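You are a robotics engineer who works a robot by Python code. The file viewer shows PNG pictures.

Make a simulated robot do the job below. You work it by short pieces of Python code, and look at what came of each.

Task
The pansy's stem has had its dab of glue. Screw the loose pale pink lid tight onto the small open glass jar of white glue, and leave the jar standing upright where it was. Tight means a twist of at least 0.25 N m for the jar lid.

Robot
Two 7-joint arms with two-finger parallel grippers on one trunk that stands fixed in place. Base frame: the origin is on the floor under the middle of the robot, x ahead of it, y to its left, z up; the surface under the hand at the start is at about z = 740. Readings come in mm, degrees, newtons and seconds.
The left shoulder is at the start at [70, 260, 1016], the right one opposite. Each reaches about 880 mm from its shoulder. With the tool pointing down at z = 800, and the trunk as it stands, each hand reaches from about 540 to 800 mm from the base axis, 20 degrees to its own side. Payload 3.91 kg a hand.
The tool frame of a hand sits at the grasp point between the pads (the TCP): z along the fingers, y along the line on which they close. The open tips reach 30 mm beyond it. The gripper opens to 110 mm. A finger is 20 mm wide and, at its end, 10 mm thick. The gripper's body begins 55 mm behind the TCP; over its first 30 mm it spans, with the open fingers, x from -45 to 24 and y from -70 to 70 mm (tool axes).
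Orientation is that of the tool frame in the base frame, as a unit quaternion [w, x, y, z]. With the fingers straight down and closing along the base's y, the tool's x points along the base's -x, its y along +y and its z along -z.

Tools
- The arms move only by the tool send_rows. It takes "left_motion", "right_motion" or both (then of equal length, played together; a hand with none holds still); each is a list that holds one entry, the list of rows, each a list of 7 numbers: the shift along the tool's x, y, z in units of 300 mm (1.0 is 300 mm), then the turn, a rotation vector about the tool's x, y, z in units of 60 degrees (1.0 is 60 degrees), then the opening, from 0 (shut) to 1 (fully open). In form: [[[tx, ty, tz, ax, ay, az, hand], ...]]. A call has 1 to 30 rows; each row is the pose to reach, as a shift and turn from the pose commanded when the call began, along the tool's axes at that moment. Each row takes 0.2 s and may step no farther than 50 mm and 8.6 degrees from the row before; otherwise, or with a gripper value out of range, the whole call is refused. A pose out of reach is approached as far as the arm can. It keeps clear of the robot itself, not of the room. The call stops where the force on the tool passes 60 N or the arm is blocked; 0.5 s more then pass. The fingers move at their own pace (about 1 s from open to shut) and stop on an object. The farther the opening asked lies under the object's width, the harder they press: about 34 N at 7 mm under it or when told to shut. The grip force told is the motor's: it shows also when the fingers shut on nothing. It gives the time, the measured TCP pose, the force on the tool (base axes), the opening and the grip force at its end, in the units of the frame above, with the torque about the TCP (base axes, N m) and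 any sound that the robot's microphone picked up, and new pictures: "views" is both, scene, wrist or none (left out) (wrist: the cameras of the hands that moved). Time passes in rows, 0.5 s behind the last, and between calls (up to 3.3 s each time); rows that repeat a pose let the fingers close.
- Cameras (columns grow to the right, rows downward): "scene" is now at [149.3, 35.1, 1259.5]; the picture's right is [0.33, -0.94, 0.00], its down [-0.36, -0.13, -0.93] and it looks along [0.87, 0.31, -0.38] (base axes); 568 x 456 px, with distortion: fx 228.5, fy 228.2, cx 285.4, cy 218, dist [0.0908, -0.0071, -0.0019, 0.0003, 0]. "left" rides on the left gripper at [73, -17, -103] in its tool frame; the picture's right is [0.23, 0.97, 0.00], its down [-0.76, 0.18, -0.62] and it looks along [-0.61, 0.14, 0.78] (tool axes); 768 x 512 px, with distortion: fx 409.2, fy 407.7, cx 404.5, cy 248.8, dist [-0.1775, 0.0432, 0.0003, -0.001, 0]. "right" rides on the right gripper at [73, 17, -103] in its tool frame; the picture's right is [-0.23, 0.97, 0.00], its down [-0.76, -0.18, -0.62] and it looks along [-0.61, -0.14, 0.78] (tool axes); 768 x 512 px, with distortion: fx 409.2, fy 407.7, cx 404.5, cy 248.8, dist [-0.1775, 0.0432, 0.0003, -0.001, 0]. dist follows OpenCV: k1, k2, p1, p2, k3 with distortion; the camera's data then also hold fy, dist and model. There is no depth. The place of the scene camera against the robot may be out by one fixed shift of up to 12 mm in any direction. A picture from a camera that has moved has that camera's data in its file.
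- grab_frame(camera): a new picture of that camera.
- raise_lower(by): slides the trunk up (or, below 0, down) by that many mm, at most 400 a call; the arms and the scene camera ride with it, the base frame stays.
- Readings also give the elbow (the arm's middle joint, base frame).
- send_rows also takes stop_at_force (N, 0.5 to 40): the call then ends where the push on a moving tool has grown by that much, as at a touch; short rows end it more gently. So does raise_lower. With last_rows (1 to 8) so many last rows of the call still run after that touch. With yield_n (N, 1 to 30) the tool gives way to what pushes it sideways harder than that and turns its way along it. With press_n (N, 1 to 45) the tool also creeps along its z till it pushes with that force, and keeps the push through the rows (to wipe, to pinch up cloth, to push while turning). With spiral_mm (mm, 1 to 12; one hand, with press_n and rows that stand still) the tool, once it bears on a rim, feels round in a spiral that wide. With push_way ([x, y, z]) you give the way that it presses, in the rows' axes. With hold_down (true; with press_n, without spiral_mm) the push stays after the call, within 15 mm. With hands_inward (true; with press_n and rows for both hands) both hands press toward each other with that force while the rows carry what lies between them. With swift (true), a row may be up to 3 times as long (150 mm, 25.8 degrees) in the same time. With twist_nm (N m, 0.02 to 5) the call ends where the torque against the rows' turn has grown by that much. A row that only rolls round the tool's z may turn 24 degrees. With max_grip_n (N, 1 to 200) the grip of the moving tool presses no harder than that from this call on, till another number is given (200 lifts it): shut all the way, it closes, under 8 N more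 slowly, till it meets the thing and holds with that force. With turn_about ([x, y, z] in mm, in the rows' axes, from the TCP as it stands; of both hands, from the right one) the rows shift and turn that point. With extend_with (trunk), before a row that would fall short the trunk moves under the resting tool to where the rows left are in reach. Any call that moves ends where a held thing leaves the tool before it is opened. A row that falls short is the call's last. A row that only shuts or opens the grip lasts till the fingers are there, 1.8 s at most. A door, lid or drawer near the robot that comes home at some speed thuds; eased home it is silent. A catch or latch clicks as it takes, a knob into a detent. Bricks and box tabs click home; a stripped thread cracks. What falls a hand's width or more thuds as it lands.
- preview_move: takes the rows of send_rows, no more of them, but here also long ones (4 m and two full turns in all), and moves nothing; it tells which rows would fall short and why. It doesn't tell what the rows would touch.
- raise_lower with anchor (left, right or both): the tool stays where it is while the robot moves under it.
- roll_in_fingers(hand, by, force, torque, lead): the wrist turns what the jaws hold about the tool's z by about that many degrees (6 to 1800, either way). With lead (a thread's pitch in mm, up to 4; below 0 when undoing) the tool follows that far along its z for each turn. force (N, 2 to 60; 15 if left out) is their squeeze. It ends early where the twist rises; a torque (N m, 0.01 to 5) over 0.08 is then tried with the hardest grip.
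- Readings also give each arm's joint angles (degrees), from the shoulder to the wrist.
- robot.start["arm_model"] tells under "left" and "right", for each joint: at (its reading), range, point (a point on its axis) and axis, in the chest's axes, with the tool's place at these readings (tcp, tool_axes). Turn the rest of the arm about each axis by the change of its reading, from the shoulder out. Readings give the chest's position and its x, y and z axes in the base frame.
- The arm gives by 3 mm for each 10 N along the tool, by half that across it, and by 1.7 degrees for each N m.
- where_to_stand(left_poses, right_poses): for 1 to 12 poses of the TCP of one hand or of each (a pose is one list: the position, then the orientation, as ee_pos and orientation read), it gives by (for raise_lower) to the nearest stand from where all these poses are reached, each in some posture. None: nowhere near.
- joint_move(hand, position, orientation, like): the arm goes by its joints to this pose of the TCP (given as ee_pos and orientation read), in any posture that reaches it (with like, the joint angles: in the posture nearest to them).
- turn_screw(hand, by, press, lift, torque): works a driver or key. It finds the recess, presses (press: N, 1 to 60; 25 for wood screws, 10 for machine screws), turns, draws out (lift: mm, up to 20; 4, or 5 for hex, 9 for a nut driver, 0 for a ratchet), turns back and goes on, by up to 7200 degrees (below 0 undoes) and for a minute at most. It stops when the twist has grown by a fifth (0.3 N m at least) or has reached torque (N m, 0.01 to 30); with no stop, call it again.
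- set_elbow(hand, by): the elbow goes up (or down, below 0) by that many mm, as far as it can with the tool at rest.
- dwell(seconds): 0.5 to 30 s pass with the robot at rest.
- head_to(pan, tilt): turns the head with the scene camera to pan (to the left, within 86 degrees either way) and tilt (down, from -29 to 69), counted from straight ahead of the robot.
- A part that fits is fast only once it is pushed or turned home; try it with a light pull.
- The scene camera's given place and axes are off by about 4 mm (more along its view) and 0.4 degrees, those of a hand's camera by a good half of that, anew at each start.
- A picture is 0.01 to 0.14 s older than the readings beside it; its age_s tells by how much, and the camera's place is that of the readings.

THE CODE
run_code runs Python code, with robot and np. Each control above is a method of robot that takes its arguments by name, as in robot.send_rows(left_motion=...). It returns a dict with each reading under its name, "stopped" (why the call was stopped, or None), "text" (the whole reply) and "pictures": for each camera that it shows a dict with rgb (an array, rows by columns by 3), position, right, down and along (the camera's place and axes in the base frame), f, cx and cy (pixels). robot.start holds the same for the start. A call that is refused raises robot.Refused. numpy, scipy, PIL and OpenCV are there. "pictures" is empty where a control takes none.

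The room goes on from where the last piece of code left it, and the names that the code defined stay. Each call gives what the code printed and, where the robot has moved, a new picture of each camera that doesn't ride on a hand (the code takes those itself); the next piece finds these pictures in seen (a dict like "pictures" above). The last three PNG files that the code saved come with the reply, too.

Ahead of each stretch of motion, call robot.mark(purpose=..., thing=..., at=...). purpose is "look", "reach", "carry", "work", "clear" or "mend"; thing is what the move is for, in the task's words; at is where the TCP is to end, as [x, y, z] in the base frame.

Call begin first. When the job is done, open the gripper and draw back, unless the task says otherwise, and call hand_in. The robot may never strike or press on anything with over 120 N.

Request:
begin()

```text
The code runs in /workdir/runs/start0.
t: 0.0
left_ee_pos: [560.1, 297.4, 1047.3]
left_orientation: [0.0, 0.0, 1.0, 0.0]
left_wrist_force: [0.1, -0.3, -0.3]
left_moment: [-0.01, -0.02, 0.01]
left_grip_width: 110.1
left_grip_force: 0.0
left_joint angles: [140.3, 20.3, -133.9, 76.3, -83.6, 49.5, 130.0]
left_elbow: [317.3, 371.0, 1282.9]
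right_ee_pos: [615.4, -143.7, 1048.3]
right_orientation: [0.0, 0.0, 1.0, 0.0]
right_wrist_force: [0.8, -0.5, 0.1]
right_moment: [-0.02, 0.03, -0.03]
right_grip_width: 109.8
right_grip_force: 0.1
right_joint angles: [131.6, -7.8, -146.1, 46.9, -83.5, 69.8, 125.8]
right_elbow: [365.6, -189.5, 1242.7]
trunk travel left (down, up): [-526.0, 414.0]
chest position: [-0.9, -0.4, 1015.2]
chest axes: [[1.0, -0.0002, -0.0002], [0.0002, 1.0, -0.0001], [0.0002, 0.0001, 1.0]]
head pan, tilt: [19.4, 22.3]
at 0 s; pictures: scene
```

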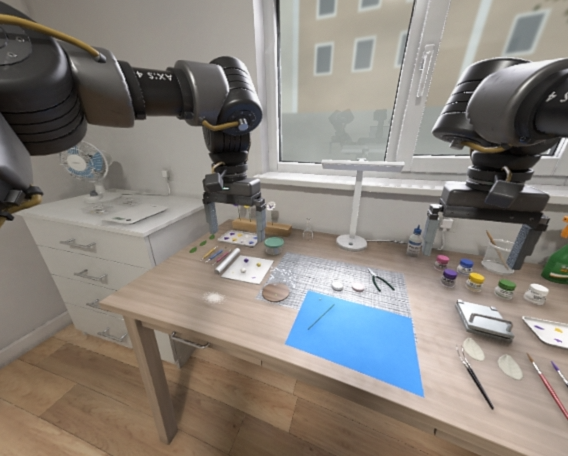

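```python
from PIL import Image
import cv2
print(robot.start.keys())
print(robot.start['arm_model'])
def save(p,name,scale=1,crop=None):
    im=Image.fromarray(p['rgb'])
    if crop: im=im.crop(crop)
    if scale!=1: im=im.resize((int(im.width*scale),int(im.height*scale)),Image.LANCZOS)
    im.save(name)
P={}
for c in ['scene','left','right']:
    r=robot.grab_frame(camera=c)
    p=r['pictures'][c]; P[c]=p
    print({k:v for k,v in p.items() if k!='rgb'})
save(P['scene'],'s.png',2.5);save(P['left'],'l.png',1.5);save(P['right'],'r.png',1.5)
```

```text
dict_keys(['stopped', 'text', 't', 'left_ee_pos', 'left_orientation', 'left_wrist_force', 'left_moment', 'left_grip_width', 'left_grip_force', 'left_joint angles', 'left_elbow', 'right_ee_pos', 'right_orientation', 'right_wrist_force', 'right_moment', 'right_grip_width', 'right_grip_force', 'right_joint angles', 'right_elbow', 'trunk travel left (down, up)', 'chest position', 'chest axes', 'head pan, tilt', 'pictures', 'arm_model'])
{'left': {'at': [140.27, 20.32, -133.86, 76.25, -83.65, 49.47, 129.98], 'range': [[-66.0, 170.0], [-23.0, 147.0], [-147.0, 147.0], [2.0, 144.0], [-84.0, 84.0], [-115.0, 115.0], [-172.0, 172.0]], 'point': [[69.8, 187.7, 0.1], [69.8, 260.1, 0.1], [137.8, 299.5, 82.0], [318.1, 370.5, 265.3], [520.3, 252.6, 272.2], [558.1, 297.8, 221.8], [558.2, 297.8, 166.8]], 'axis': [[0.0, -1.0, -0.0001], [-0.7691, -0.0001, 0.6391], [-0.5993, -0.3472, -0.7213], [0.4008, 0.6499, -0.6458], [-0.4174, -0.4979, -0.7601], [-0.7662, 0.6426, -0.0001], [-0.0002, 0.0, 1.0]], 'slides': [False, False, False, False, False, False, False], 'tcp': [558.2, 297.8, 31.8], 'tool_axes': [[-1.0, 0.0002, -0.0002], [0.0002, 1.0, 0.0], [0.0002, 0.0, -1.0]]}, 'right': {'at': [131.63, -7.75, -146.08, 46.85, -83.54, 69.83, 125.81], 'range':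 [[-66.0, 170.0], [-23.0, 147.0], [-147.0, 147.0], [2.0, 144.0], [-84.0, 84.0], [-115.0, 115.0], [-172.0, 172.0]], 'point': [[69.8, -187.9, 0.1], [69.8, -260.2, 0.1], [153.9, -244.9, 74.8], [365.4, -192.1, 228.4], [573.0, -85.7, 248.5], [615.6, -144.7, 221.8], [615.6, -144.7, 166.8]], 'axis': [[0.0, -1.0, -0.0001], [0.6644, 0.0001, -0.7474], [0.7405, 0.1349, 0.6583], [-0.4544, 0.8222, 0.3427], [0.2017, -0.2798, 0.9386], [0.811, 0.585, 0.0001], [0.0, 0.0001, -1.0]], 'slides': [False, False, False, False, False, False, False], 'tcp': [615.6, -144.7, 31.8], 'tool_axes': [[-1.0, 0.0001, 0.0], [0.0001, 1.0, 0.0001], [0.0, 0.0001, -1.0]]}}
{'position': array([ 149.3,   35.1, 1259.5]), 'right': array([ 0.3324, -0.9431,  0.    ]), 'down': array([-0.3573, -0.126 , -0.9254]), 'along': array([ 0.8728,  0.3076, -0.3789]), 'f': 228.5, 'cx': 285.4, 'cy': 218.0, 'fy': 228.2, 'dist': array([ 0.0908, -0.0071, -0.0019,  0.0003,  0.    ]), 'model': 'radial', 'age_s': 0.122}
{'position': array([ 486.3,  282.4, 1149.9]), 'right': array([-2.261e-01,  9.741e-01,  3.000e-04]), 'down': array([0.7616, 0.1766, 0.6235]), 'along': array([ 0.6073,  0.1411, -0.7818]), 'f': 409.2, 'cx': 404.5, 'cy': 248.8, 'fy': 407.7, 'dist': array([-0.1775,  0.0432,  0.0003, -0.001 ,  0.    ]), 'model': 'radial', 'age_s': 0.136}
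{'position': array([ 544. , -127.3, 1150.6]), 'right': array([ 0.2275,  0.9738, -0.0019]), 'down': array([ 0.7623, -0.177 ,  0.6225]), 'along': array([ 0.6059, -0.143 , -0.7826]), 'f': 409.2, 'cx': 404.5, 'cy': 248.8, 'fy': 407.7, 'dist': array([-0.1775,  0.0432,  0.0003, -0.001 ,  0.    ]), 'model': 'radial', 'age_s': 0.127}
at 0 s; pictures: s.png, l.png, r.png
```

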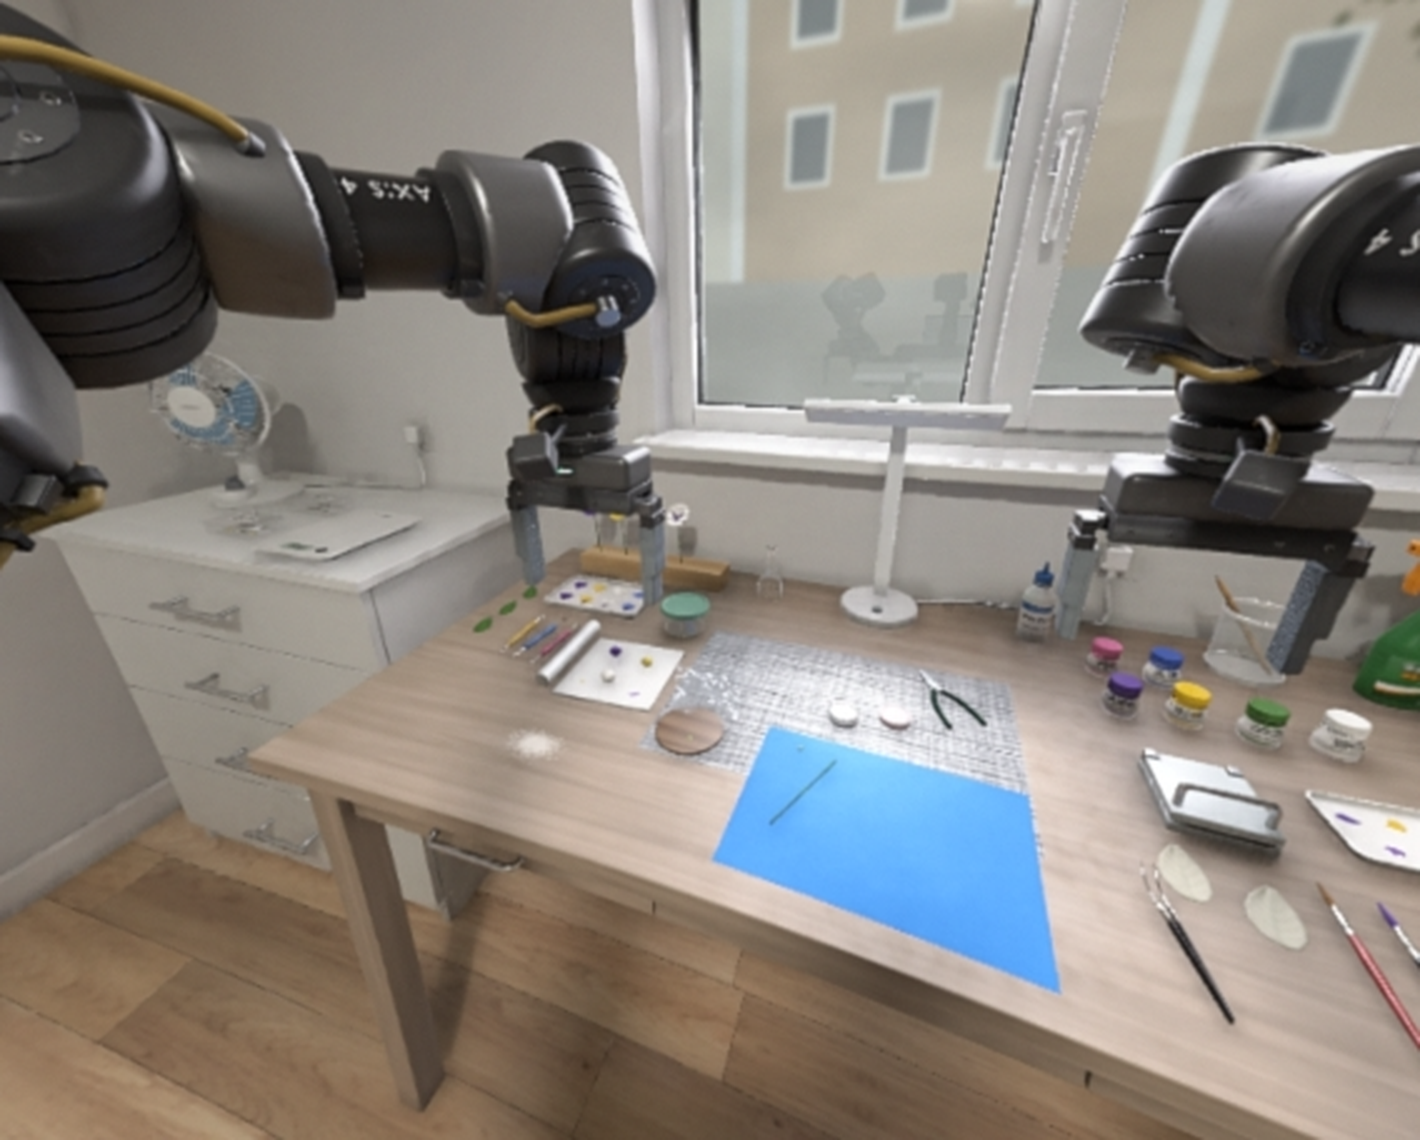

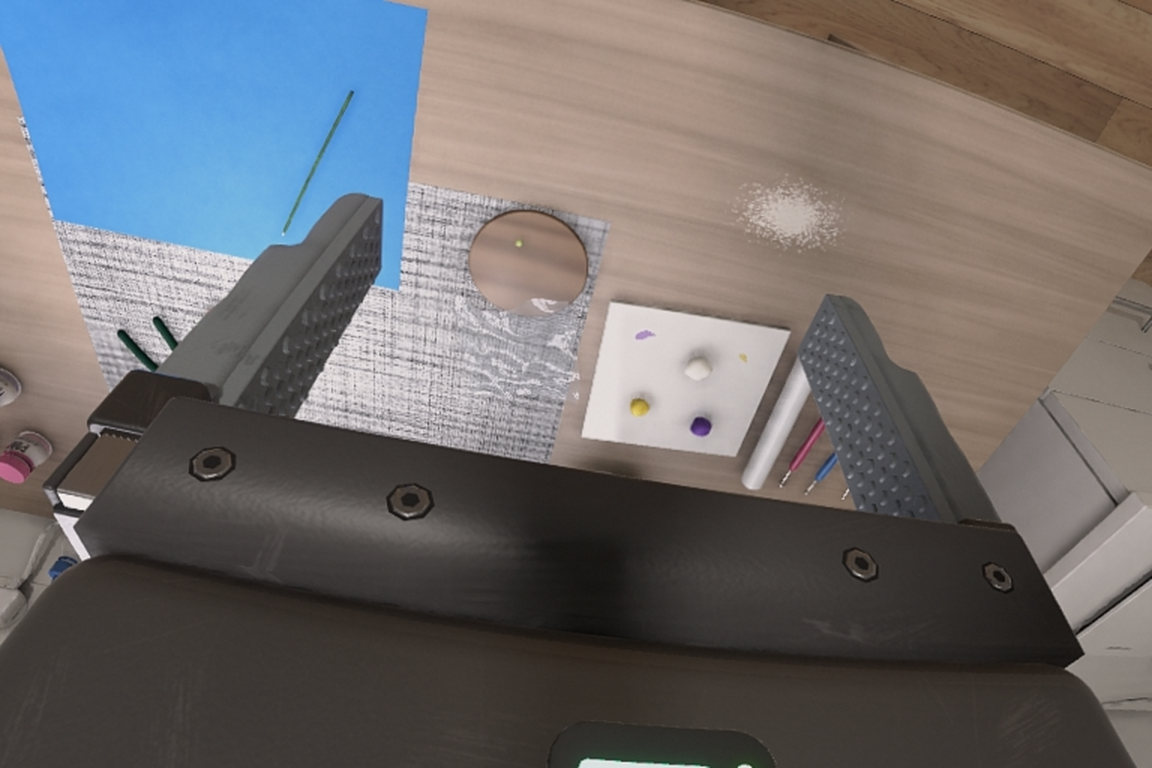

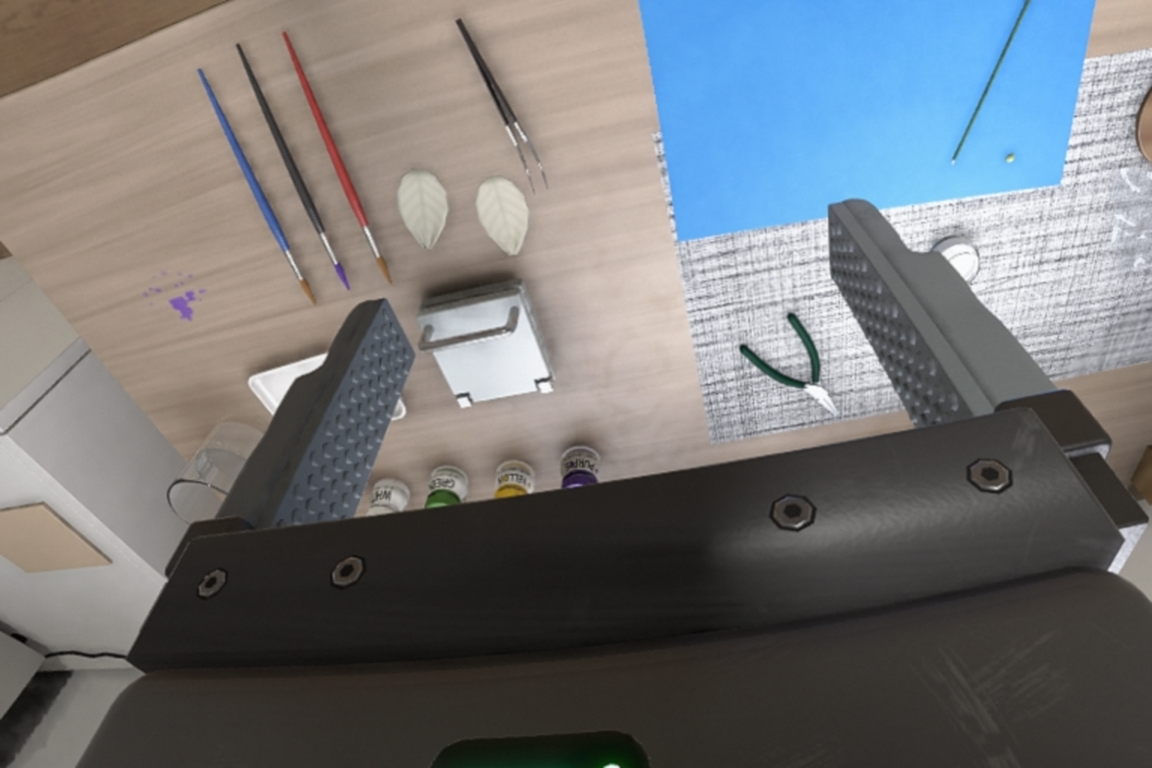

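```python
from scipy.spatial.transform import Rotation as Rot
def ray(p,u,v):
    K=np.array([[p['f'],0,p['cx']],[0,p['fy'],p['cy']],[0,0,1]])
    xy=cv2.undistortPointsIter(np.array([[[u,v]]],float),K,np.array(p['dist'],float),None,None,(3,100,1e-9))[0,0]
    d=xy[0]*p['right']+xy[1]*p['down']+p['along']
    return np.array(p['position'],float),d/np.linalg.norm(d)
def hit(p,u,v,z):
    o,d=ray(p,u,v); return o+d*(z-o[2])/d[2]
def proj(p,X):
    X=np.atleast_2d(np.array(X,float))-p['position']
    c=np.stack([X@p['right'],X@p['down'],X@p['along']],1)
    K=np.array([[p['f'],0,p['cx']],[0,p['fy'],p['cy']],[0,0,1]])
    return cv2.projectPoints(c,np.zeros(3),np.zeros(3),K,np.array(p['dist'],float))[0][:,0]
def tri(obs):
    A=np.zeros((3,3));b=np.zeros(3);rs=[ray(*o) for o in obs]
    for o,d in rs:
        M=np.eye(3)-np.outer(d,d);A+=M;b+=M@o
    X=np.linalg.solve(A,b)
    return X,[np.linalg.norm(np.cross(X-o,d)) for o,d in rs]
def avg(c,n=8):
    ps=[robot.grab_frame(camera=c)['pictures'][c] for _ in range(n)]
    p=dict(ps[-1]);p['rgb']=np.mean([q['rgb'] for q in ps],0).round().astype(np.uint8);return p
np.set_printoptions(precision=2,suppress=True)
P['scene']=avg('scene',4)
save(P['scene'],'s.png',10,(310,255,410,315))
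save(P['right'],'r.png',8,(590,130,700,220))
print(hit(P['scene'],337,286,750),hit(P['scene'],358,286.5,745))
print(tri([(P['scene'],337,284.5),(P['right'],637,174)]))
print(tri([(P['scene'],334,304),(P['right'],635,108),(P['left'],189,156)]))
print(tri([(P['scene'],308.5,290.5),(P['right'],707,122),(P['left'],266,193)]))
print(robot.grab_frame(camera='scene')['text'])
```

```text
[807.18  81.91 750.  ] [835.89  15.66 745.  ]
(array([799.8 ,  81.57, 761.26]), [np.float64(0.43321029152707563), np.float64(0.4332102915271904)])
(array([730.12,  83.07, 738.59]), [np.float64(3.1014054026769586), np.float64(0.8638874196884851), np.float64(2.4184965427140863)])
(array([761.54, 174.01, 739.05]), [np.float64(5.275034035581113), np.float64(1.775691031118043), np.float64(3.87385765631389)])
taken
at 0 s; pictures: s.png, r.png
```

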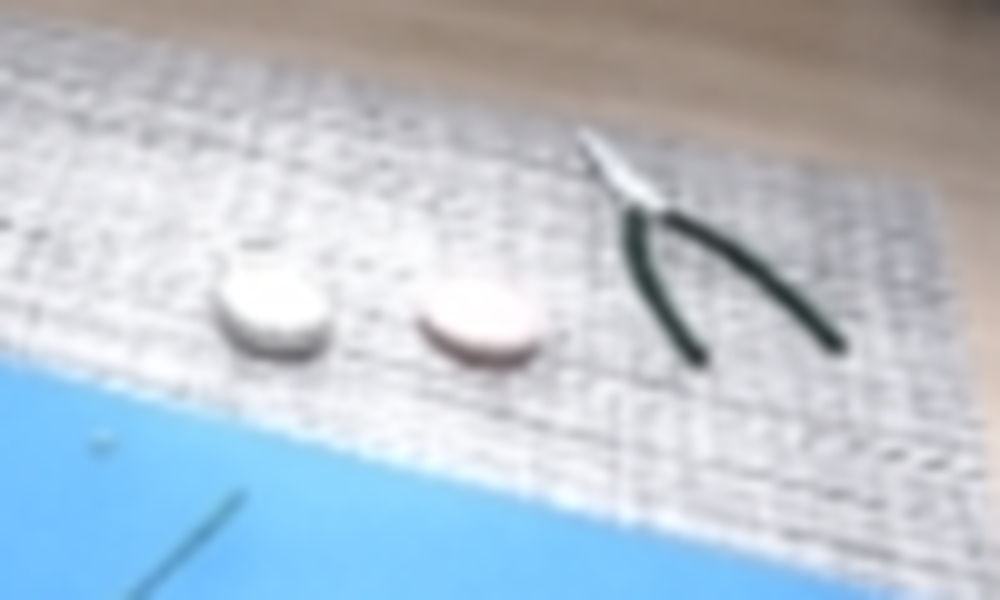

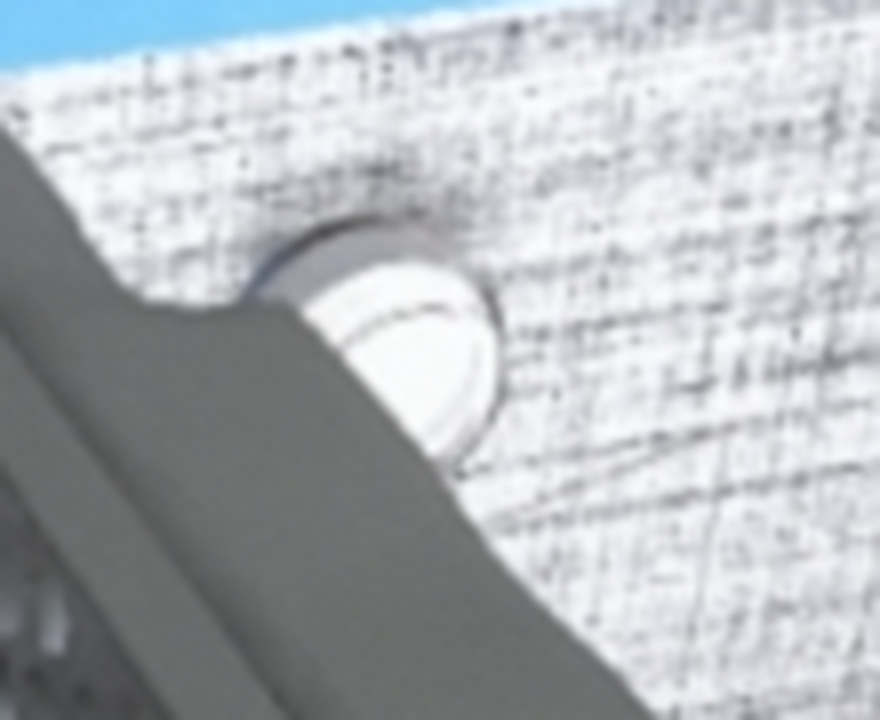

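```python
from scipy.optimize import least_squares, minimize
AM=robot.start['arm_model']
def fk(h,q,cz=1015.2,allp=False):
    m=AM[h];R=np.eye(3);t=np.zeros(3);pts=[]
    for i in range(7):
        a=np.array(m['axis'][i]);a/=np.linalg.norm(a);p=np.array(m['point'][i])
        pts.append(R@p+t)
        Ri=Rot.from_rotvec(a*np.radians(q[i]-m['at'][i])).as_matrix()
        t=R@(p-Ri@p)+t;R=R@Ri
    o=np.array([0,0,cz])
    pos=R@np.array(m['tcp'])+t+o;Rt=R@np.array(m['tool_axes']).T
    return (pos,Rt,np.array(pts)+o) if allp else (pos,Rt)
def ik(h,pos,R,q0,cz=1015.2):
    rg=np.array(AM[h]['range'])
    def f(q):
        p,Rq=fk(h,q,cz)
        return np.r_[p-pos,200*Rot.from_matrix(Rq@R.T).as_rotvec(),0.002*(q-q0)]
    s=least_squares(f,np.clip(q0,rg[:,0]+.1,rg[:,1]-.1),bounds=(rg[:,0],rg[:,1]),max_nfev=60)
    return s.x,np.linalg.norm(s.fun[:6])
R0=np.diag([-1.,1,-1])
def ori(yaw,tilt,roll=0):
    # tool z leans by tilt from straight down toward heading yaw
    return (Rot.from_euler('z',yaw,degrees=True)*Rot.from_euler('y',-tilt,degrees=True)).as_matrix()@R0@Rot.from_euler('z',roll,degrees=True).as_matrix()
def quat(R):
    x,y,z,w=Rot.from_matrix(R).as_quat();return [w,x,y,z]
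def q2R(q): return Rot.from_quat([q[1],q[2],q[3],q[0]]).as_matrix()
def pose(pt,R,ahead=22): return [float(v) for v in list(np.array(pt)-ahead*R[:,2])+quat(R)]
r=robot.where_to_stand(left_poses=[pose([803,82,760],ori(-14,0))]);print(r)
for h,pt,yaw in [('left',[803,82,760],-14),('left',[833,16,750],-18),('right',[833,16,750],20),('right',[803,82,760],25)]:
    for roll in (0,180):
        out=[]
        for t in (0,10,15,20,25,30,35,40,45,50,60):
            r=robot.where_to_stand(**{h+'_poses':[pose(pt,ori(yaw,t,roll))]})
            out.append((t,r.get('by')))
        print(h,pt,roll,out)
```

```text
{'stopped': None, 'text': 'by: None', 'by': None, 'pictures': {}}
left [803, 82, 760] 0 [(0, None), (10, None), (15, None), (20, None), (25, None), (30, 0.0), (35, 0.0), (40, -100.0), (45, -100.0), (50, -100.0), (60, -100.0)]
left [803, 82, 760] 180 [(0, None), (10, None), (15, None), (20, None), (25, None), (30, 0.0), (35, 0.0), (40, -100.0), (45, -100.0), (50, -100.0), (60, -100.0)]
left [833, 16, 750] 0 [(0, None), (10, None), (15, None), (20, None), (25, None), (30, None), (35, None), (40, None), (45, -100.0), (50, -100.0), (60, -100.0)]
left [833, 16, 750] 180 [(0, None), (10, None), (15, None), (20, None), (25, None), (30, None), (35, None), (40, None), (45, -100.0), (50, -100.0), (60, -100.0)]
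right [833, 16, 750] 0 [(0, None), (10, None), (15, None), (20, None), (25, None), (30, None), (35, None), (40, None), (45, None), (50, -100.0), (60, -100.0)]
right [833, 16, 750] 180 [(0, None), (10, None), (15, None), (20, None), (25, None), (30, None), (35, None), (40, None), (45, None), (50, -100.0), (60, -100.0)]
right [803, 82, 760] 0 [(0, None), (10, None), (15, None), (20, None), (25, None), (30, None), (35, None), (40, None), (45, None), (50, -100.0), (60, -100.0)]
right [803, 82, 760] 180 [(0, None), (10, None), (15, None), (20, None), (25, None), (30, None), (35, None), (40, None), (45, None), (50, -100.0), (60, -100.0)]
at 0 s; pictures: scene
```

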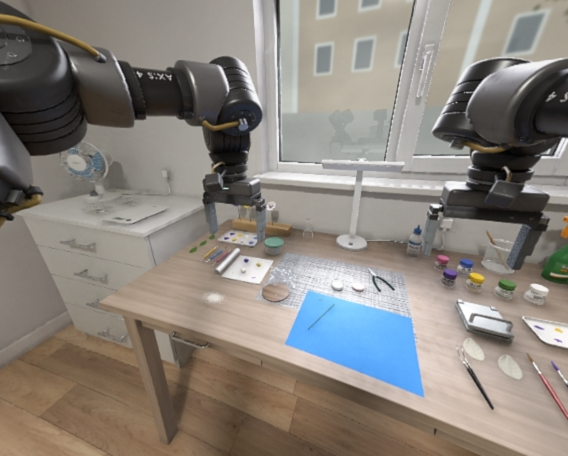

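```python
P['right']=avg('right',10);P['left']=avg('left',10);P['scene']=avg('scene',12)
from PIL import ImageDraw
def circ(c,r,n=72):
    a=np.linspace(0,2*np.pi,n);return np.array(c)+np.stack([r*np.cos(a),r*np.sin(a),0*a],1)
def view(p,crop,scale,name=None,curves=[],gamma=1.0,pts=[]):
    a=(255*(p['rgb']/255.)**gamma).astype(np.uint8)
    im=Image.fromarray(a).crop(crop);im=im.resize((int(im.width*scale),int(im.height*scale)),Image.BICUBIC)
    d=ImageDraw.Draw(im);cols=['red','lime','blue','orange','magenta','cyan']
    for i,c in enumerate(curves):
        uv=(proj(p,c)-np.array(crop[:2])+.5)*scale
        for u,v in uv: d.ellipse([u-1,v-1,u+1,v+1],fill=cols[i%6])
    for q in pts:
        u,v=(np.array(q)-np.array(crop[:2])+.5)*scale;d.ellipse([u-2,v-2,u+2,v+2],outline='yellow')
    if name: im.save(name)
    return im
view(P['right'],(605,145,670,200),16,'r.png',gamma=3)
view(P['scene'],(325,272,370,298),24,'s.png',gamma=3)
view(P['scene'],(150,190,568,456),3.2,'s2.png')
```

```text
at 0 s; pictures: r.png, s.png, s2.png
```

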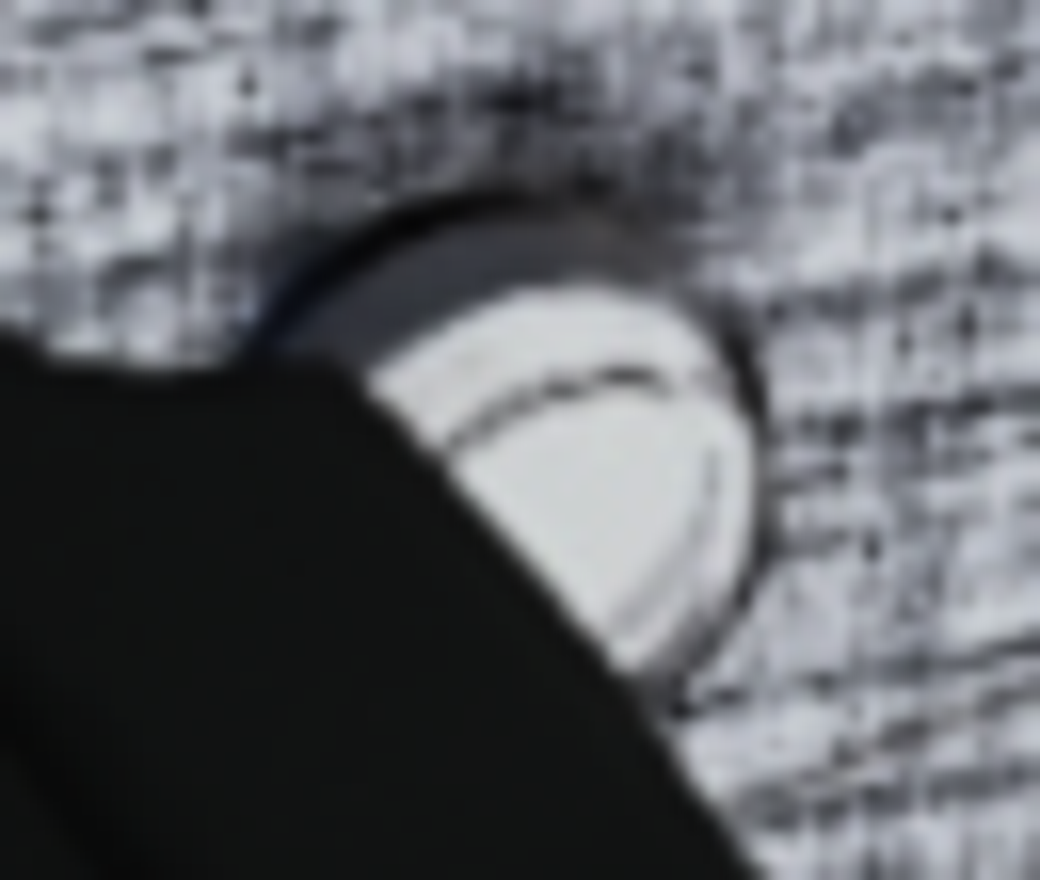

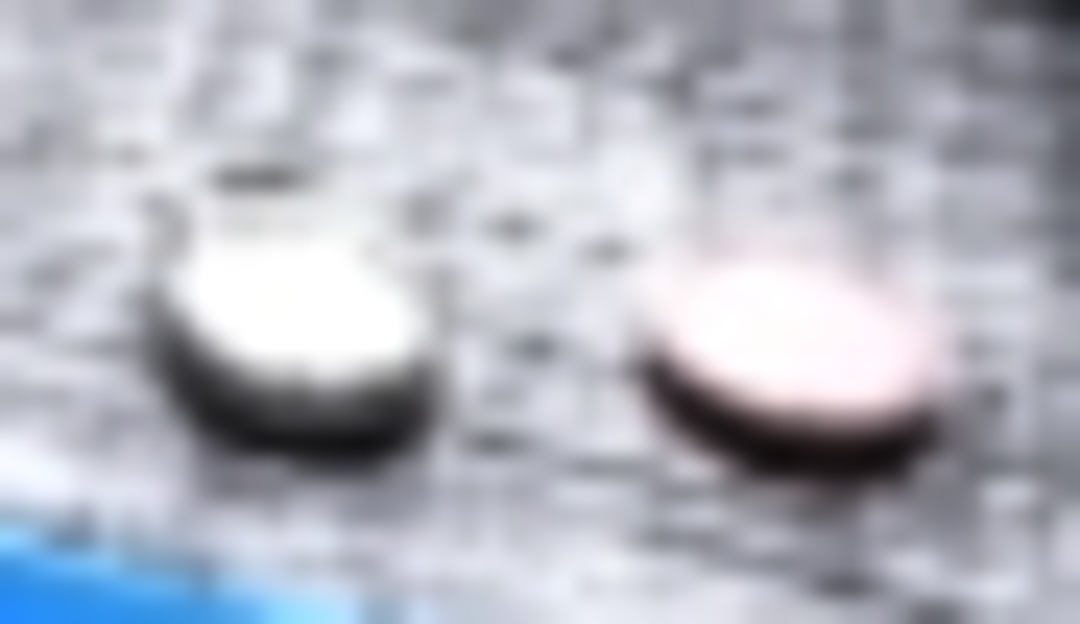

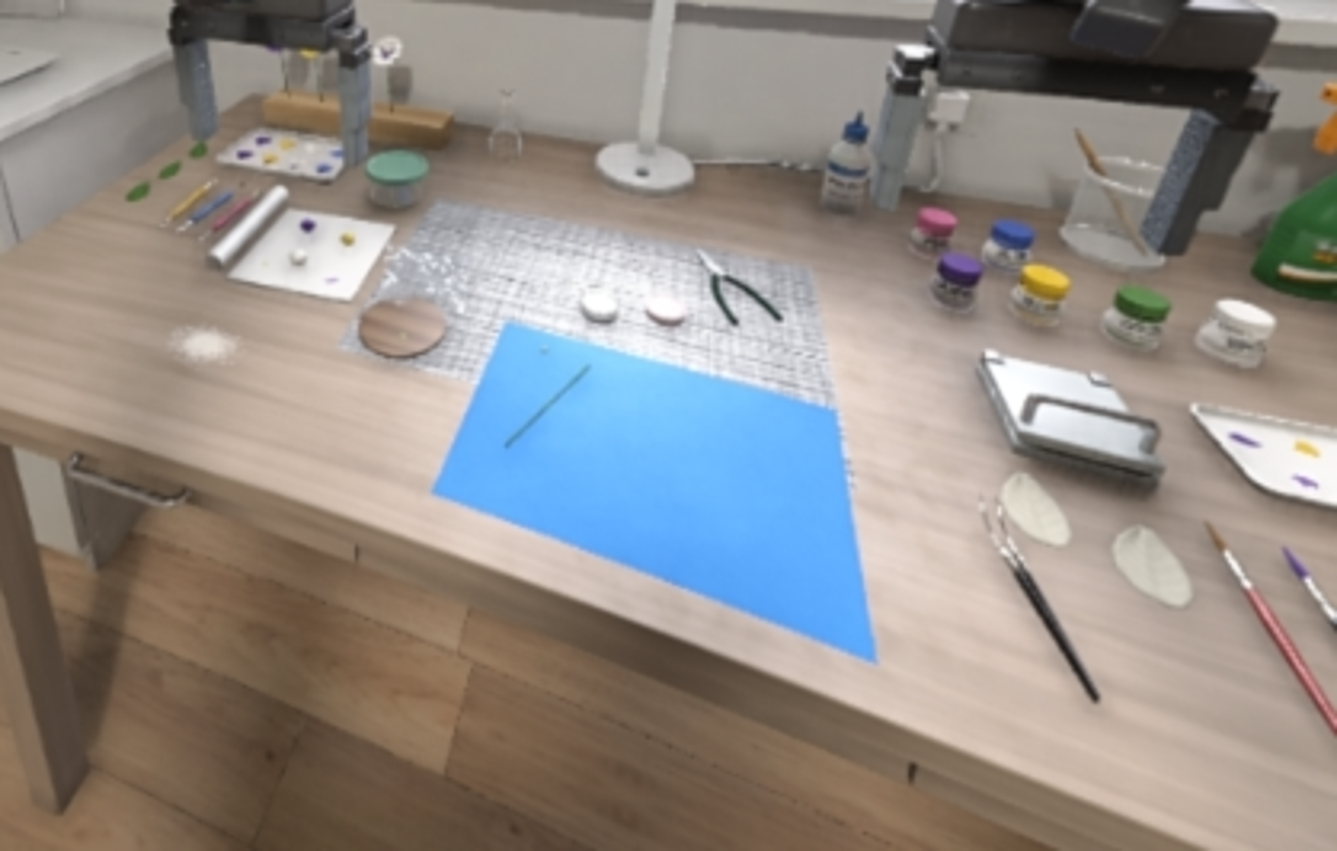

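```python
def un(pts,crop,scale): return np.array(pts,float)/scale+np.array(crop[:2])-.5
def cres(p,pts,c,r): return [np.linalg.norm(hit(p,u,v,c[2])[:2]-np.array(c[:2]))-r for u,v in pts]
cr=(605,145,670,200)
bot=un([(255,345),(300,275),(370,222),(450,193),(520,187)],cr,16)
glue=un([(370,385),(440,325),(520,290),(600,285),(680,315),(745,410),(757,490),(735,565),(690,635),(640,675)],cr,16)
rim=un([(445,450),(490,415),(550,388),(625,375),(670,388)],cr,16)
def f(x):
    return np.r_[cres(P['right'],bot,[x[0],x[1],740.5],x[2]),cres(P['right'],glue,[x[0],x[1],x[3]],x[2]-2),cres(P['right'],rim,[x[0],x[1],x[4]],x[2]-2)]
s=least_squares(f,[800,80,20,752,764]);print(s.x,s.fun)
x=s.x
view(P['right'],cr,16,'r.png',gamma=2,curves=[circ([x[0],x[1],740.5],x[2]),circ([x[0],x[1],x[3]],x[2]-2),circ([x[0],x[1],x[4]],x[2]-2)])
view(P['scene'],(325,272,370,298),24,'s.png',gamma=3,curves=[circ([x[0],x[1],740.5],x[2]),circ([x[0],x[1],x[3]],x[2]-2),circ([x[0],x[1],x[4]],x[2]-2)])
for nm,uv in dict(b1=(433,492),b2=(877,661),b3=(835,410),b4=(507,323),e1=(0,415),e2=(500,545),e3=(1250,840),stem0=(507,446),stem1=(590,366),ball=(545,350),pl1=(735,323),pl2=(780,319),pltip=(700,250),lamp=(645,170),disc=(402,327),lid=(666,308)).items():
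    print(nm,hit(P['scene'],*un([uv],(150,190),3.2)[0],740 if nm!='lid' else 749))
```

```text
[809.88  86.08  21.09 752.05 764.03] [-1.39  0.1   0.61  0.54  0.34 -0.48  0.24  0.57  0.37 -0.14 -0.68 -0.01
  0.26  0.47 -0.09  0.42  0.54  0.23 -0.36 -1.52]
b1 [552.82 178.92 740.  ]
b2 [ 542.88 -121.09  740.  ]
b3 [ 755.8  -128.63  740.  ]
b4 [763.7  171.29 740.  ]
e1 [505.79 567.18 740.  ]
e2 [529.29 118.29 740.  ]
e3 [ 523.   -277.11  740.  ]
stem0 [614.4  134.07 740.  ]
stem1 [731.61  80.96 740.  ]
ball [738.02 126.02 740.  ]
pl1 [846.72 -50.82 740.  ]
pl2 [870.13 -94.24 740.  ]
pltip [972.31 -15.55 740.  ]
lamp [1158.96   62.58  740.  ]
disc [721.08 272.99 740.  ]
lid [834.12  17.18 749.  ]
at 0 s; pictures: r.png, s.png
```

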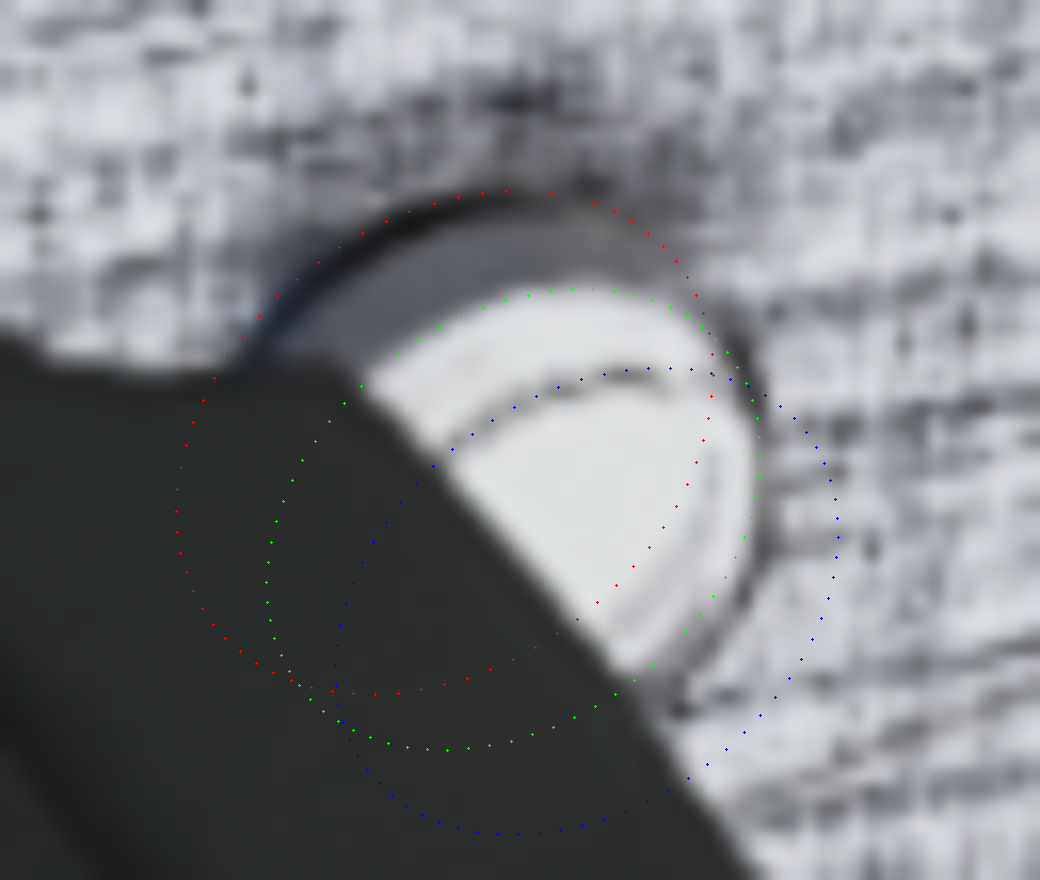

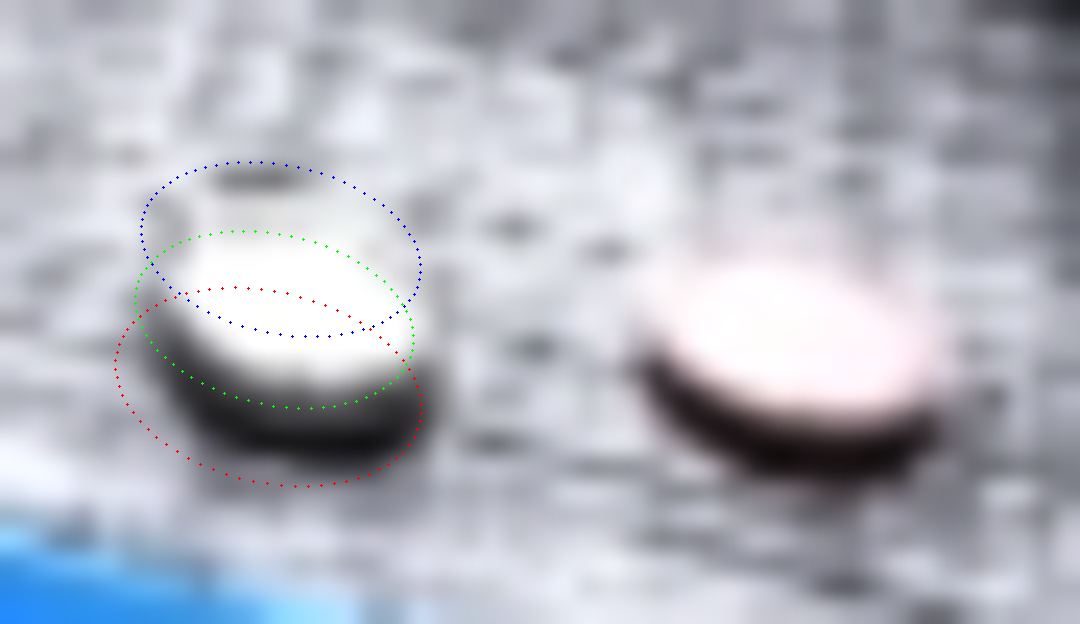

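```python
CORN=np.array([-10,0,30.])  # lower corner of the finger tips (camera on top)
def tcp_for(pt,R,c=CORN): return np.array(pt,float)-R@c
def reach_ok(h,pos,R,cz,seeds):
    best=None
    for s in seeds:
        q,e=ik(h,pos,R,np.array(s,float),cz)
        if best is None or e<best[1]: best=(q,e)
        if e<0.3: break
    return best
seeds=[[90,20,-90,50,80,40,0],[90,20,-90,50,-80,40,0],[90,20,-60,50,60,-40,0],[100,10,-120,50,-60,40,170],[70,0,0,50,0,-40,0],[70,0,0,50,0,40,0]]
for s in seeds:
    R=ori(-14,55,180);q,e=ik('left',tcp_for([810,86,760],R),R,np.array(s,float));print(q,round(e,2),fk('left',q,allp=True)[2][3])
for t in (50,55,60):
    out=[]
    for yaw in range(-80,56,5):
        R=ori(yaw,t,180)
        r=robot.where_to_stand(left_poses=[[float(v) for v in list(tcp_for([810,86,760],R))+quat(R)]]);out.append((yaw,r['by']))
    print(t,out)
    out=[]
    for yaw in range(-60,36,5):
        R=ori(yaw,t,180)
        r=robot.where_to_stand(left_poses=[[float(v) for v in list(tcp_for([836,19,742],R))+quat(R)]]);out.append((yaw,r['by']))
    print(' lid',t,out)
```

```text
[ 101.62    7.46 -134.5    69.73  -19.75  -20.32  -36.41] 0.0 [ 444.52  287.29 1070.2 ]
[  96.02   12.04 -120.09   69.07  -25.39  -23.84  -48.21] 0.0 [ 445.06  312.77 1039.3 ]
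[  89.82   15.07 -106.01   68.42  -29.81  -27.94  -59.44] 0.0 [ 442.95  329.64 1005.63]
[ 86.75 -13.65  90.21   2.    44.86  -1.51  87.6 ] 66.12 [444.26 201.   994.01]
[ 47.32 -23.     9.02  69.66  20.39 -59.5  142.29] 0.0 [348.1  116.71 800.46]
[ 80.81  16.87 -87.09  67.71 -33.93 -34.25 -74.56] 0.0 [436.44 340.25 957.65]
50 [(-80, None), (-75, None), (-70, None), (-65, None), (-60, None), (-55, -100.0), (-50, -100.0), (-45, -100.0), (-40, -100.0), (-35, -100.0), (-30, -100.0), (-25, -100.0), (-20, -100.0), (-15, -100.0), (-10, -100.0), (-5, -100.0), (0, -100.0), (5, -100.0), (10, -100.0), (15, -100.0), (20, -100.0), (25, -100.0), (30, -100.0), (35, None), (40, None), (45, None), (50, None), (55, None)]
 lid 50 [(-60, None), (-55, None), (-50, None), (-45, None), (-40, None), (-35, -100.0), (-30, -100.0), (-25, -100.0), (-20, -100.0), (-15, -100.0), (-10, -100.0), (-5, -100.0), (0, -100.0), (5, None), (10, None), (15, None), (20, None), (25, None), (30, None), (35, None)]
55 [(-80, None), (-75, None), (-70, None), (-65, None), (-60, -100.0), (-55, -100.0), (-50, -100.0), (-45, -100.0), (-40, -100.0), (-35, -100.0), (-30, -100.0), (-25, -100.0), (-20, -100.0), (-15, -100.0), (-10, -100.0), (-5, -100.0), (0, -100.0), (5, -100.0), (10, -100.0), (15, -100.0), (20, -100.0), (25, -100.0), (30, -100.0), (35, None), (40, None), (45, None), (50, None), (55, None)]
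 lid 55 [(-60, None), (-55, None), (-50, None), (-45, -100.0), (-40, -100.0), (-35, -100.0), (-30, -100.0), (-25, -100.0), (-20, -100.0), (-15, -100.0), (-10, -100.0), (-5, -100.0), (0, -100.0), (5, -100.0), (10, -100.0), (15, None), (20, None), (25, None), (30, None), (35, None)]
60 [(-80, None), (-75, None), (-70, None), (-65, None), (-60, -100.0), (-55, -100.0), (-50, -100.0), (-45, -100.0), (-40, -100.0), (-35, -100.0), (-30, -100.0), (-25, -100.0), (-20, -100.0), (-15, -100.0), (-10, -100.0), (-5, -100.0), (0, -100.0), (5, -100.0), (10, -100.0), (15, -100.0), (20, -100.0), (25, -100.0), (30, -100.0), (35, -100.0), (40, None), (45, None), (50, None), (55, None)]
 lid 60 [(-60, None), (-55, None), (-50, -200.0), (-45, -100.0), (-40, -100.0), (-35, -100.0), (-30, -100.0), (-25, -100.0), (-20, -100.0), (-15, -100.0), (-10, -100.0), (-5, -100.0), (0, -100.0), (5, -100.0), (10, -100.0), (15, -200.0), (20, None), (25, None), (30, None), (35, None)]
at 0 s; pictures: scene
```

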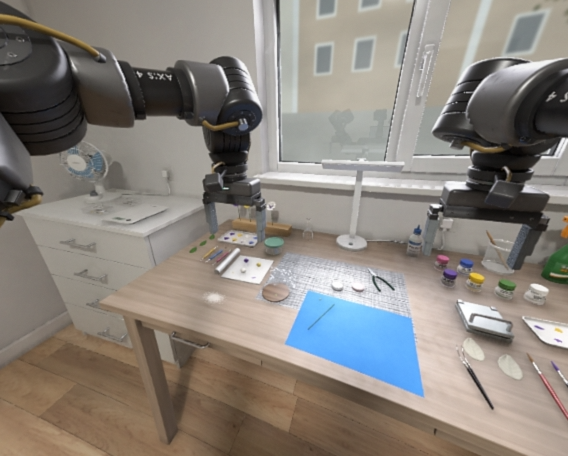

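```python
ST=dict(robot.start)
def cur(h): return np.array(ST[h+'_ee_pos'],float),q2R(ST[h+'_orientation'])
def mkrows(h,poses,base=None):
    p0,Rb=base if base is not None else cur(h)
    return [[float(v) for v in np.r_[Rb.T@(p-p0)/300,np.degrees(Rot.from_matrix(Rb.T@R).as_rotvec())/60,np.clip(w/110,0,1)]] for p,R,w in poses]
def P_(pt,yaw,t=55,w=60,roll=180):
    R=ori(yaw,t,roll);return (tcp_for(pt,R),R,w)
print(ST['left_orientation'],ST['left_ee_pos'])
for t in (50,55,60):
    p0,_=cur('left')
    pre=P_([800,25,810],-8,t)
    path=[(p0+(pre[0]-p0)*s,ori(-8*s,t*s,180*s),70) for s in (.25,.5,.75,1)]
    path+=[P_([836,19,742],-8,t),P_([836,19,780],-8,t),P_([810,86,780],28,t),P_([810,86,760],28,t)]+[P_([810,86,760],y,t) for y in (10,-10,-30,-45,-50,-55,-60,-30,0,20,25,30,35)]
    try:
        r=robot.preview_move(left_motion=[mkrows('left',path)]);print(t,r['text'])
    except robot.Refused as e: print(e)
p,R=cur('left')
def tl(pts,h='left'):
    p,R=cur(h);return np.array(pts,float)@R.T+p
def seg(a,b,n=20): return np.linspace(a,b,n)
def pad(y): return np.r_[seg([-10,y,0],[-10,y,30],16),seg([-10,y,30],[10,y,30],11),seg([10,y,30],[10,y,0],16)]
a=view(P['left'],(170,110,290,260),6,curves=[tl(pad(-55))],gamma=.7);b=view(P['left'],(510,180,630,330),6,curves=[tl(pad(55))],gamma=.7)
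im=Image.new('RGB',(1440,900));im.paste(a,(0,0));im.paste(b,(720,0));im.save('l.png')
print(R.T@(P['left']['position']-p))
```

```text
[0.0, 0.0, 1.0, 0.0] [560.1, 297.4, 1047.3]
50 left hand would fall short: row 4, 5, 6, 7, 8, 9, 10, 11, 15, 17, 18, 19, 20, 21 (row 4: joint 3 at its end (1 is at the shoulder); short by 73.0 mm and 223.0 degrees; another posture of the arm reaches the last pose; with extend_with the robot looks for a place from which the rows are in reach)
55 left hand would fall short: row 4, 5, 6, 7, 8, 9, 10, 17, 19, 20, 21 (row 4: joint 3 at its end (1 is at the shoulder); short by 70.0 mm and 213.0 degrees; another posture of the arm reaches the last pose; with extend_with the robot looks for a place from which the rows are in reach)
60 left hand would fall short: row 7, 8, 9, 10, 11, 17, 18, 19, 20, 21 (row 7: the arm is stretched; short by 43.0 mm and 242.0 degrees; another posture of the arm reaches the last pose; with extend_with the robot looks for a place from which the rows are in reach)
[  73.8  -15.  -102.6]
at 0 s; pictures: scene, l.png
```

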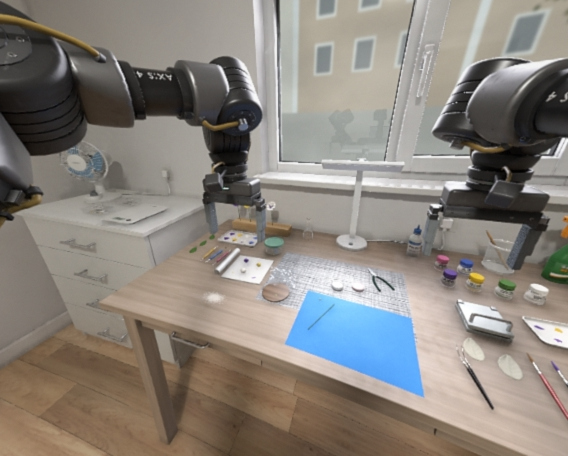

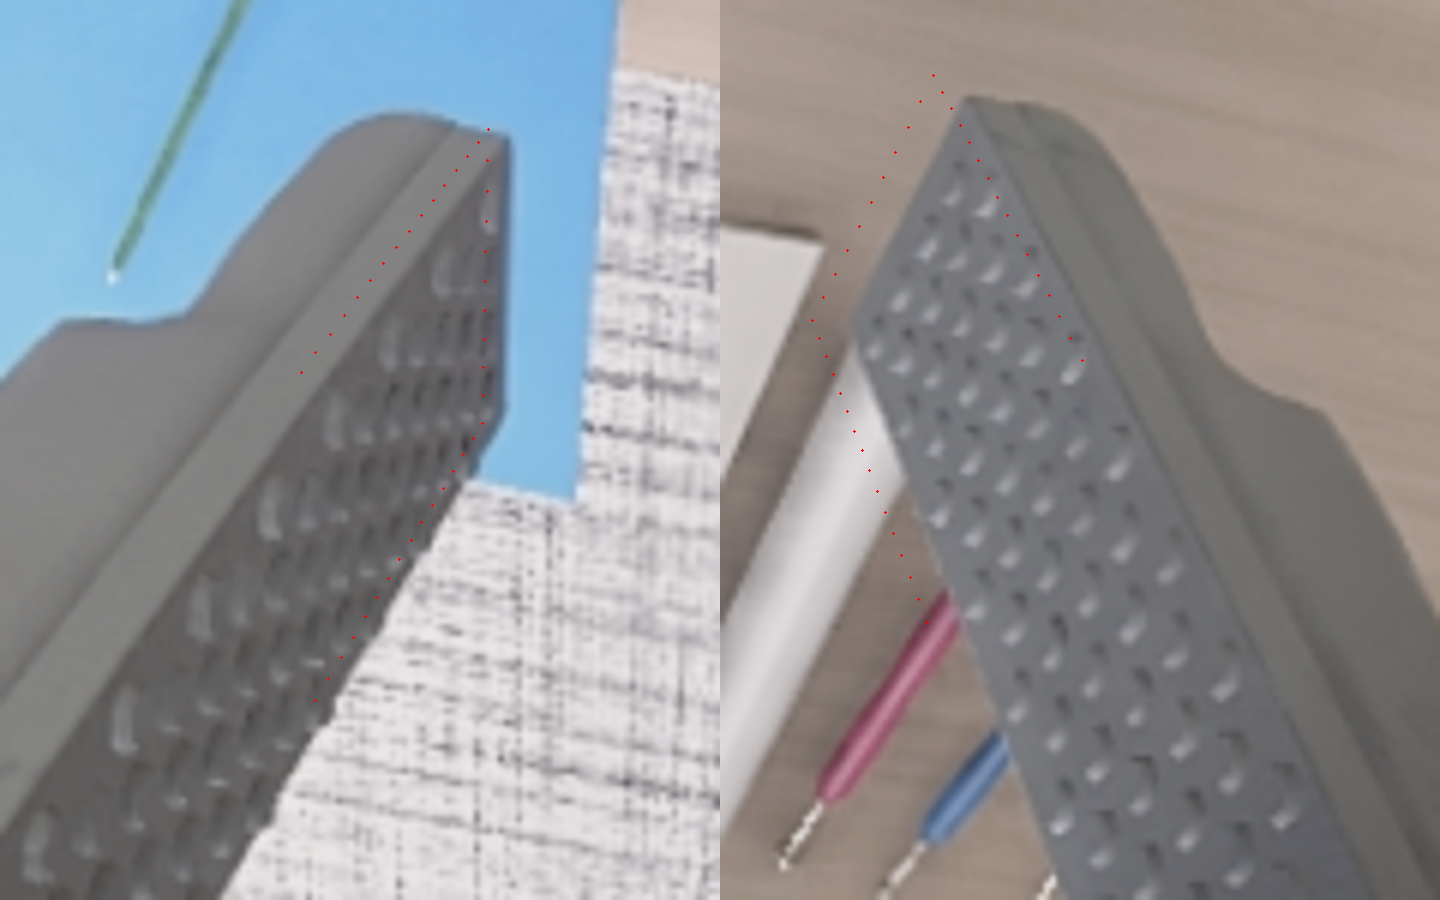

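```python
def mkrows(h,poses,base=None,about=None):
    p0,Rb=base if base is not None else cur(h)
    a=np.zeros(3) if about is None else np.array(about,float)
    rows=[];prev=np.zeros(3)
    for p,R,w in poses:
        rv=Rot.from_matrix(Rb.T@R).as_rotvec();n=np.linalg.norm(rv)
        if n>1:
            alt=rv*(1-2*np.pi/n)
            if np.linalg.norm(alt-prev)<np.linalg.norm(rv-prev): rv=alt
        prev=rv
        rows.append([float(v) for v in np.r_[Rb.T@((p+R@a)-(p0+Rb@a))/300,np.degrees(rv)/60,np.clip(w/110,0,1)]])
    return rows
for t in (50,55,60):
    p0,_=cur('left')
    pre=P_([800,25,810],-8,t)
    path=[(p0+(pre[0]-p0)*s,ori(-8*s,t*s,180*s),70) for s in (.25,.5,.75,1)]
    path+=[P_([836,19,742],-8,t),P_([836,19,780],-8,t),P_([810,86,780],28,t),P_([810,86,760],28,t)]+[P_([810,86,760],y,t) for y in (10,-10,-30,-45,-50,-55,-60,-30,0,20,25,30,35)]
    try:
        r=robot.preview_move(left_motion=[mkrows('left',path)]);print(t,r['text'])
    except robot.Refused as e: print(e)
obs=np.r_[un([(512,137),(505,415)],(170,110),6),un([(966-720,96),(850-720,325)],(510,180),6)]
Xt=np.array([[10,-55,30],[-10,-55,30],[10,55,30],[-10,55,30]],float)
p,R=cur('left')
def adj(pic,d,rv,R):
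    q=dict(pic);q['position']=pic['position']+R@d
    M=Rot.from_rotvec(R@np.radians(rv)).as_matrix()
    for k in('right','down','along'): q[k]=M@pic[k]
    return q
print(proj(P['left'],tl(Xt))-obs)
def f(x): return np.r_[((proj(adj(P['left'],x[:3],x[3:],R),tl(Xt))-obs)/0.6).ravel(),x[:3]/1.8,x[3:]/0.2]
s=least_squares(f,np.zeros(6));print(s.x,s.fun[:8]*.6)
CAL={'left':s.x}
print([R.T@P['left'][k] for k in('right','down','along')])
```

```text
50 every row is in reach
55 every row is in reach
60 every row is in reach
[[-3.89 -1.26]
 [-3.68  1.34]
 [-5.4  -3.35]
 [-6.28 -0.69]]
[-0.43 -1.51  1.35  0.19 -0.12 -0.12] [ 0.3  -1.2   0.12  1.75  0.46 -1.58 -1.03  1.13]
[array([ 0.23,  0.97, -0.  ]), array([-0.76,  0.18, -0.62]), array([-0.61,  0.14,  0.78])]
at 0 s; pictures: scene
```

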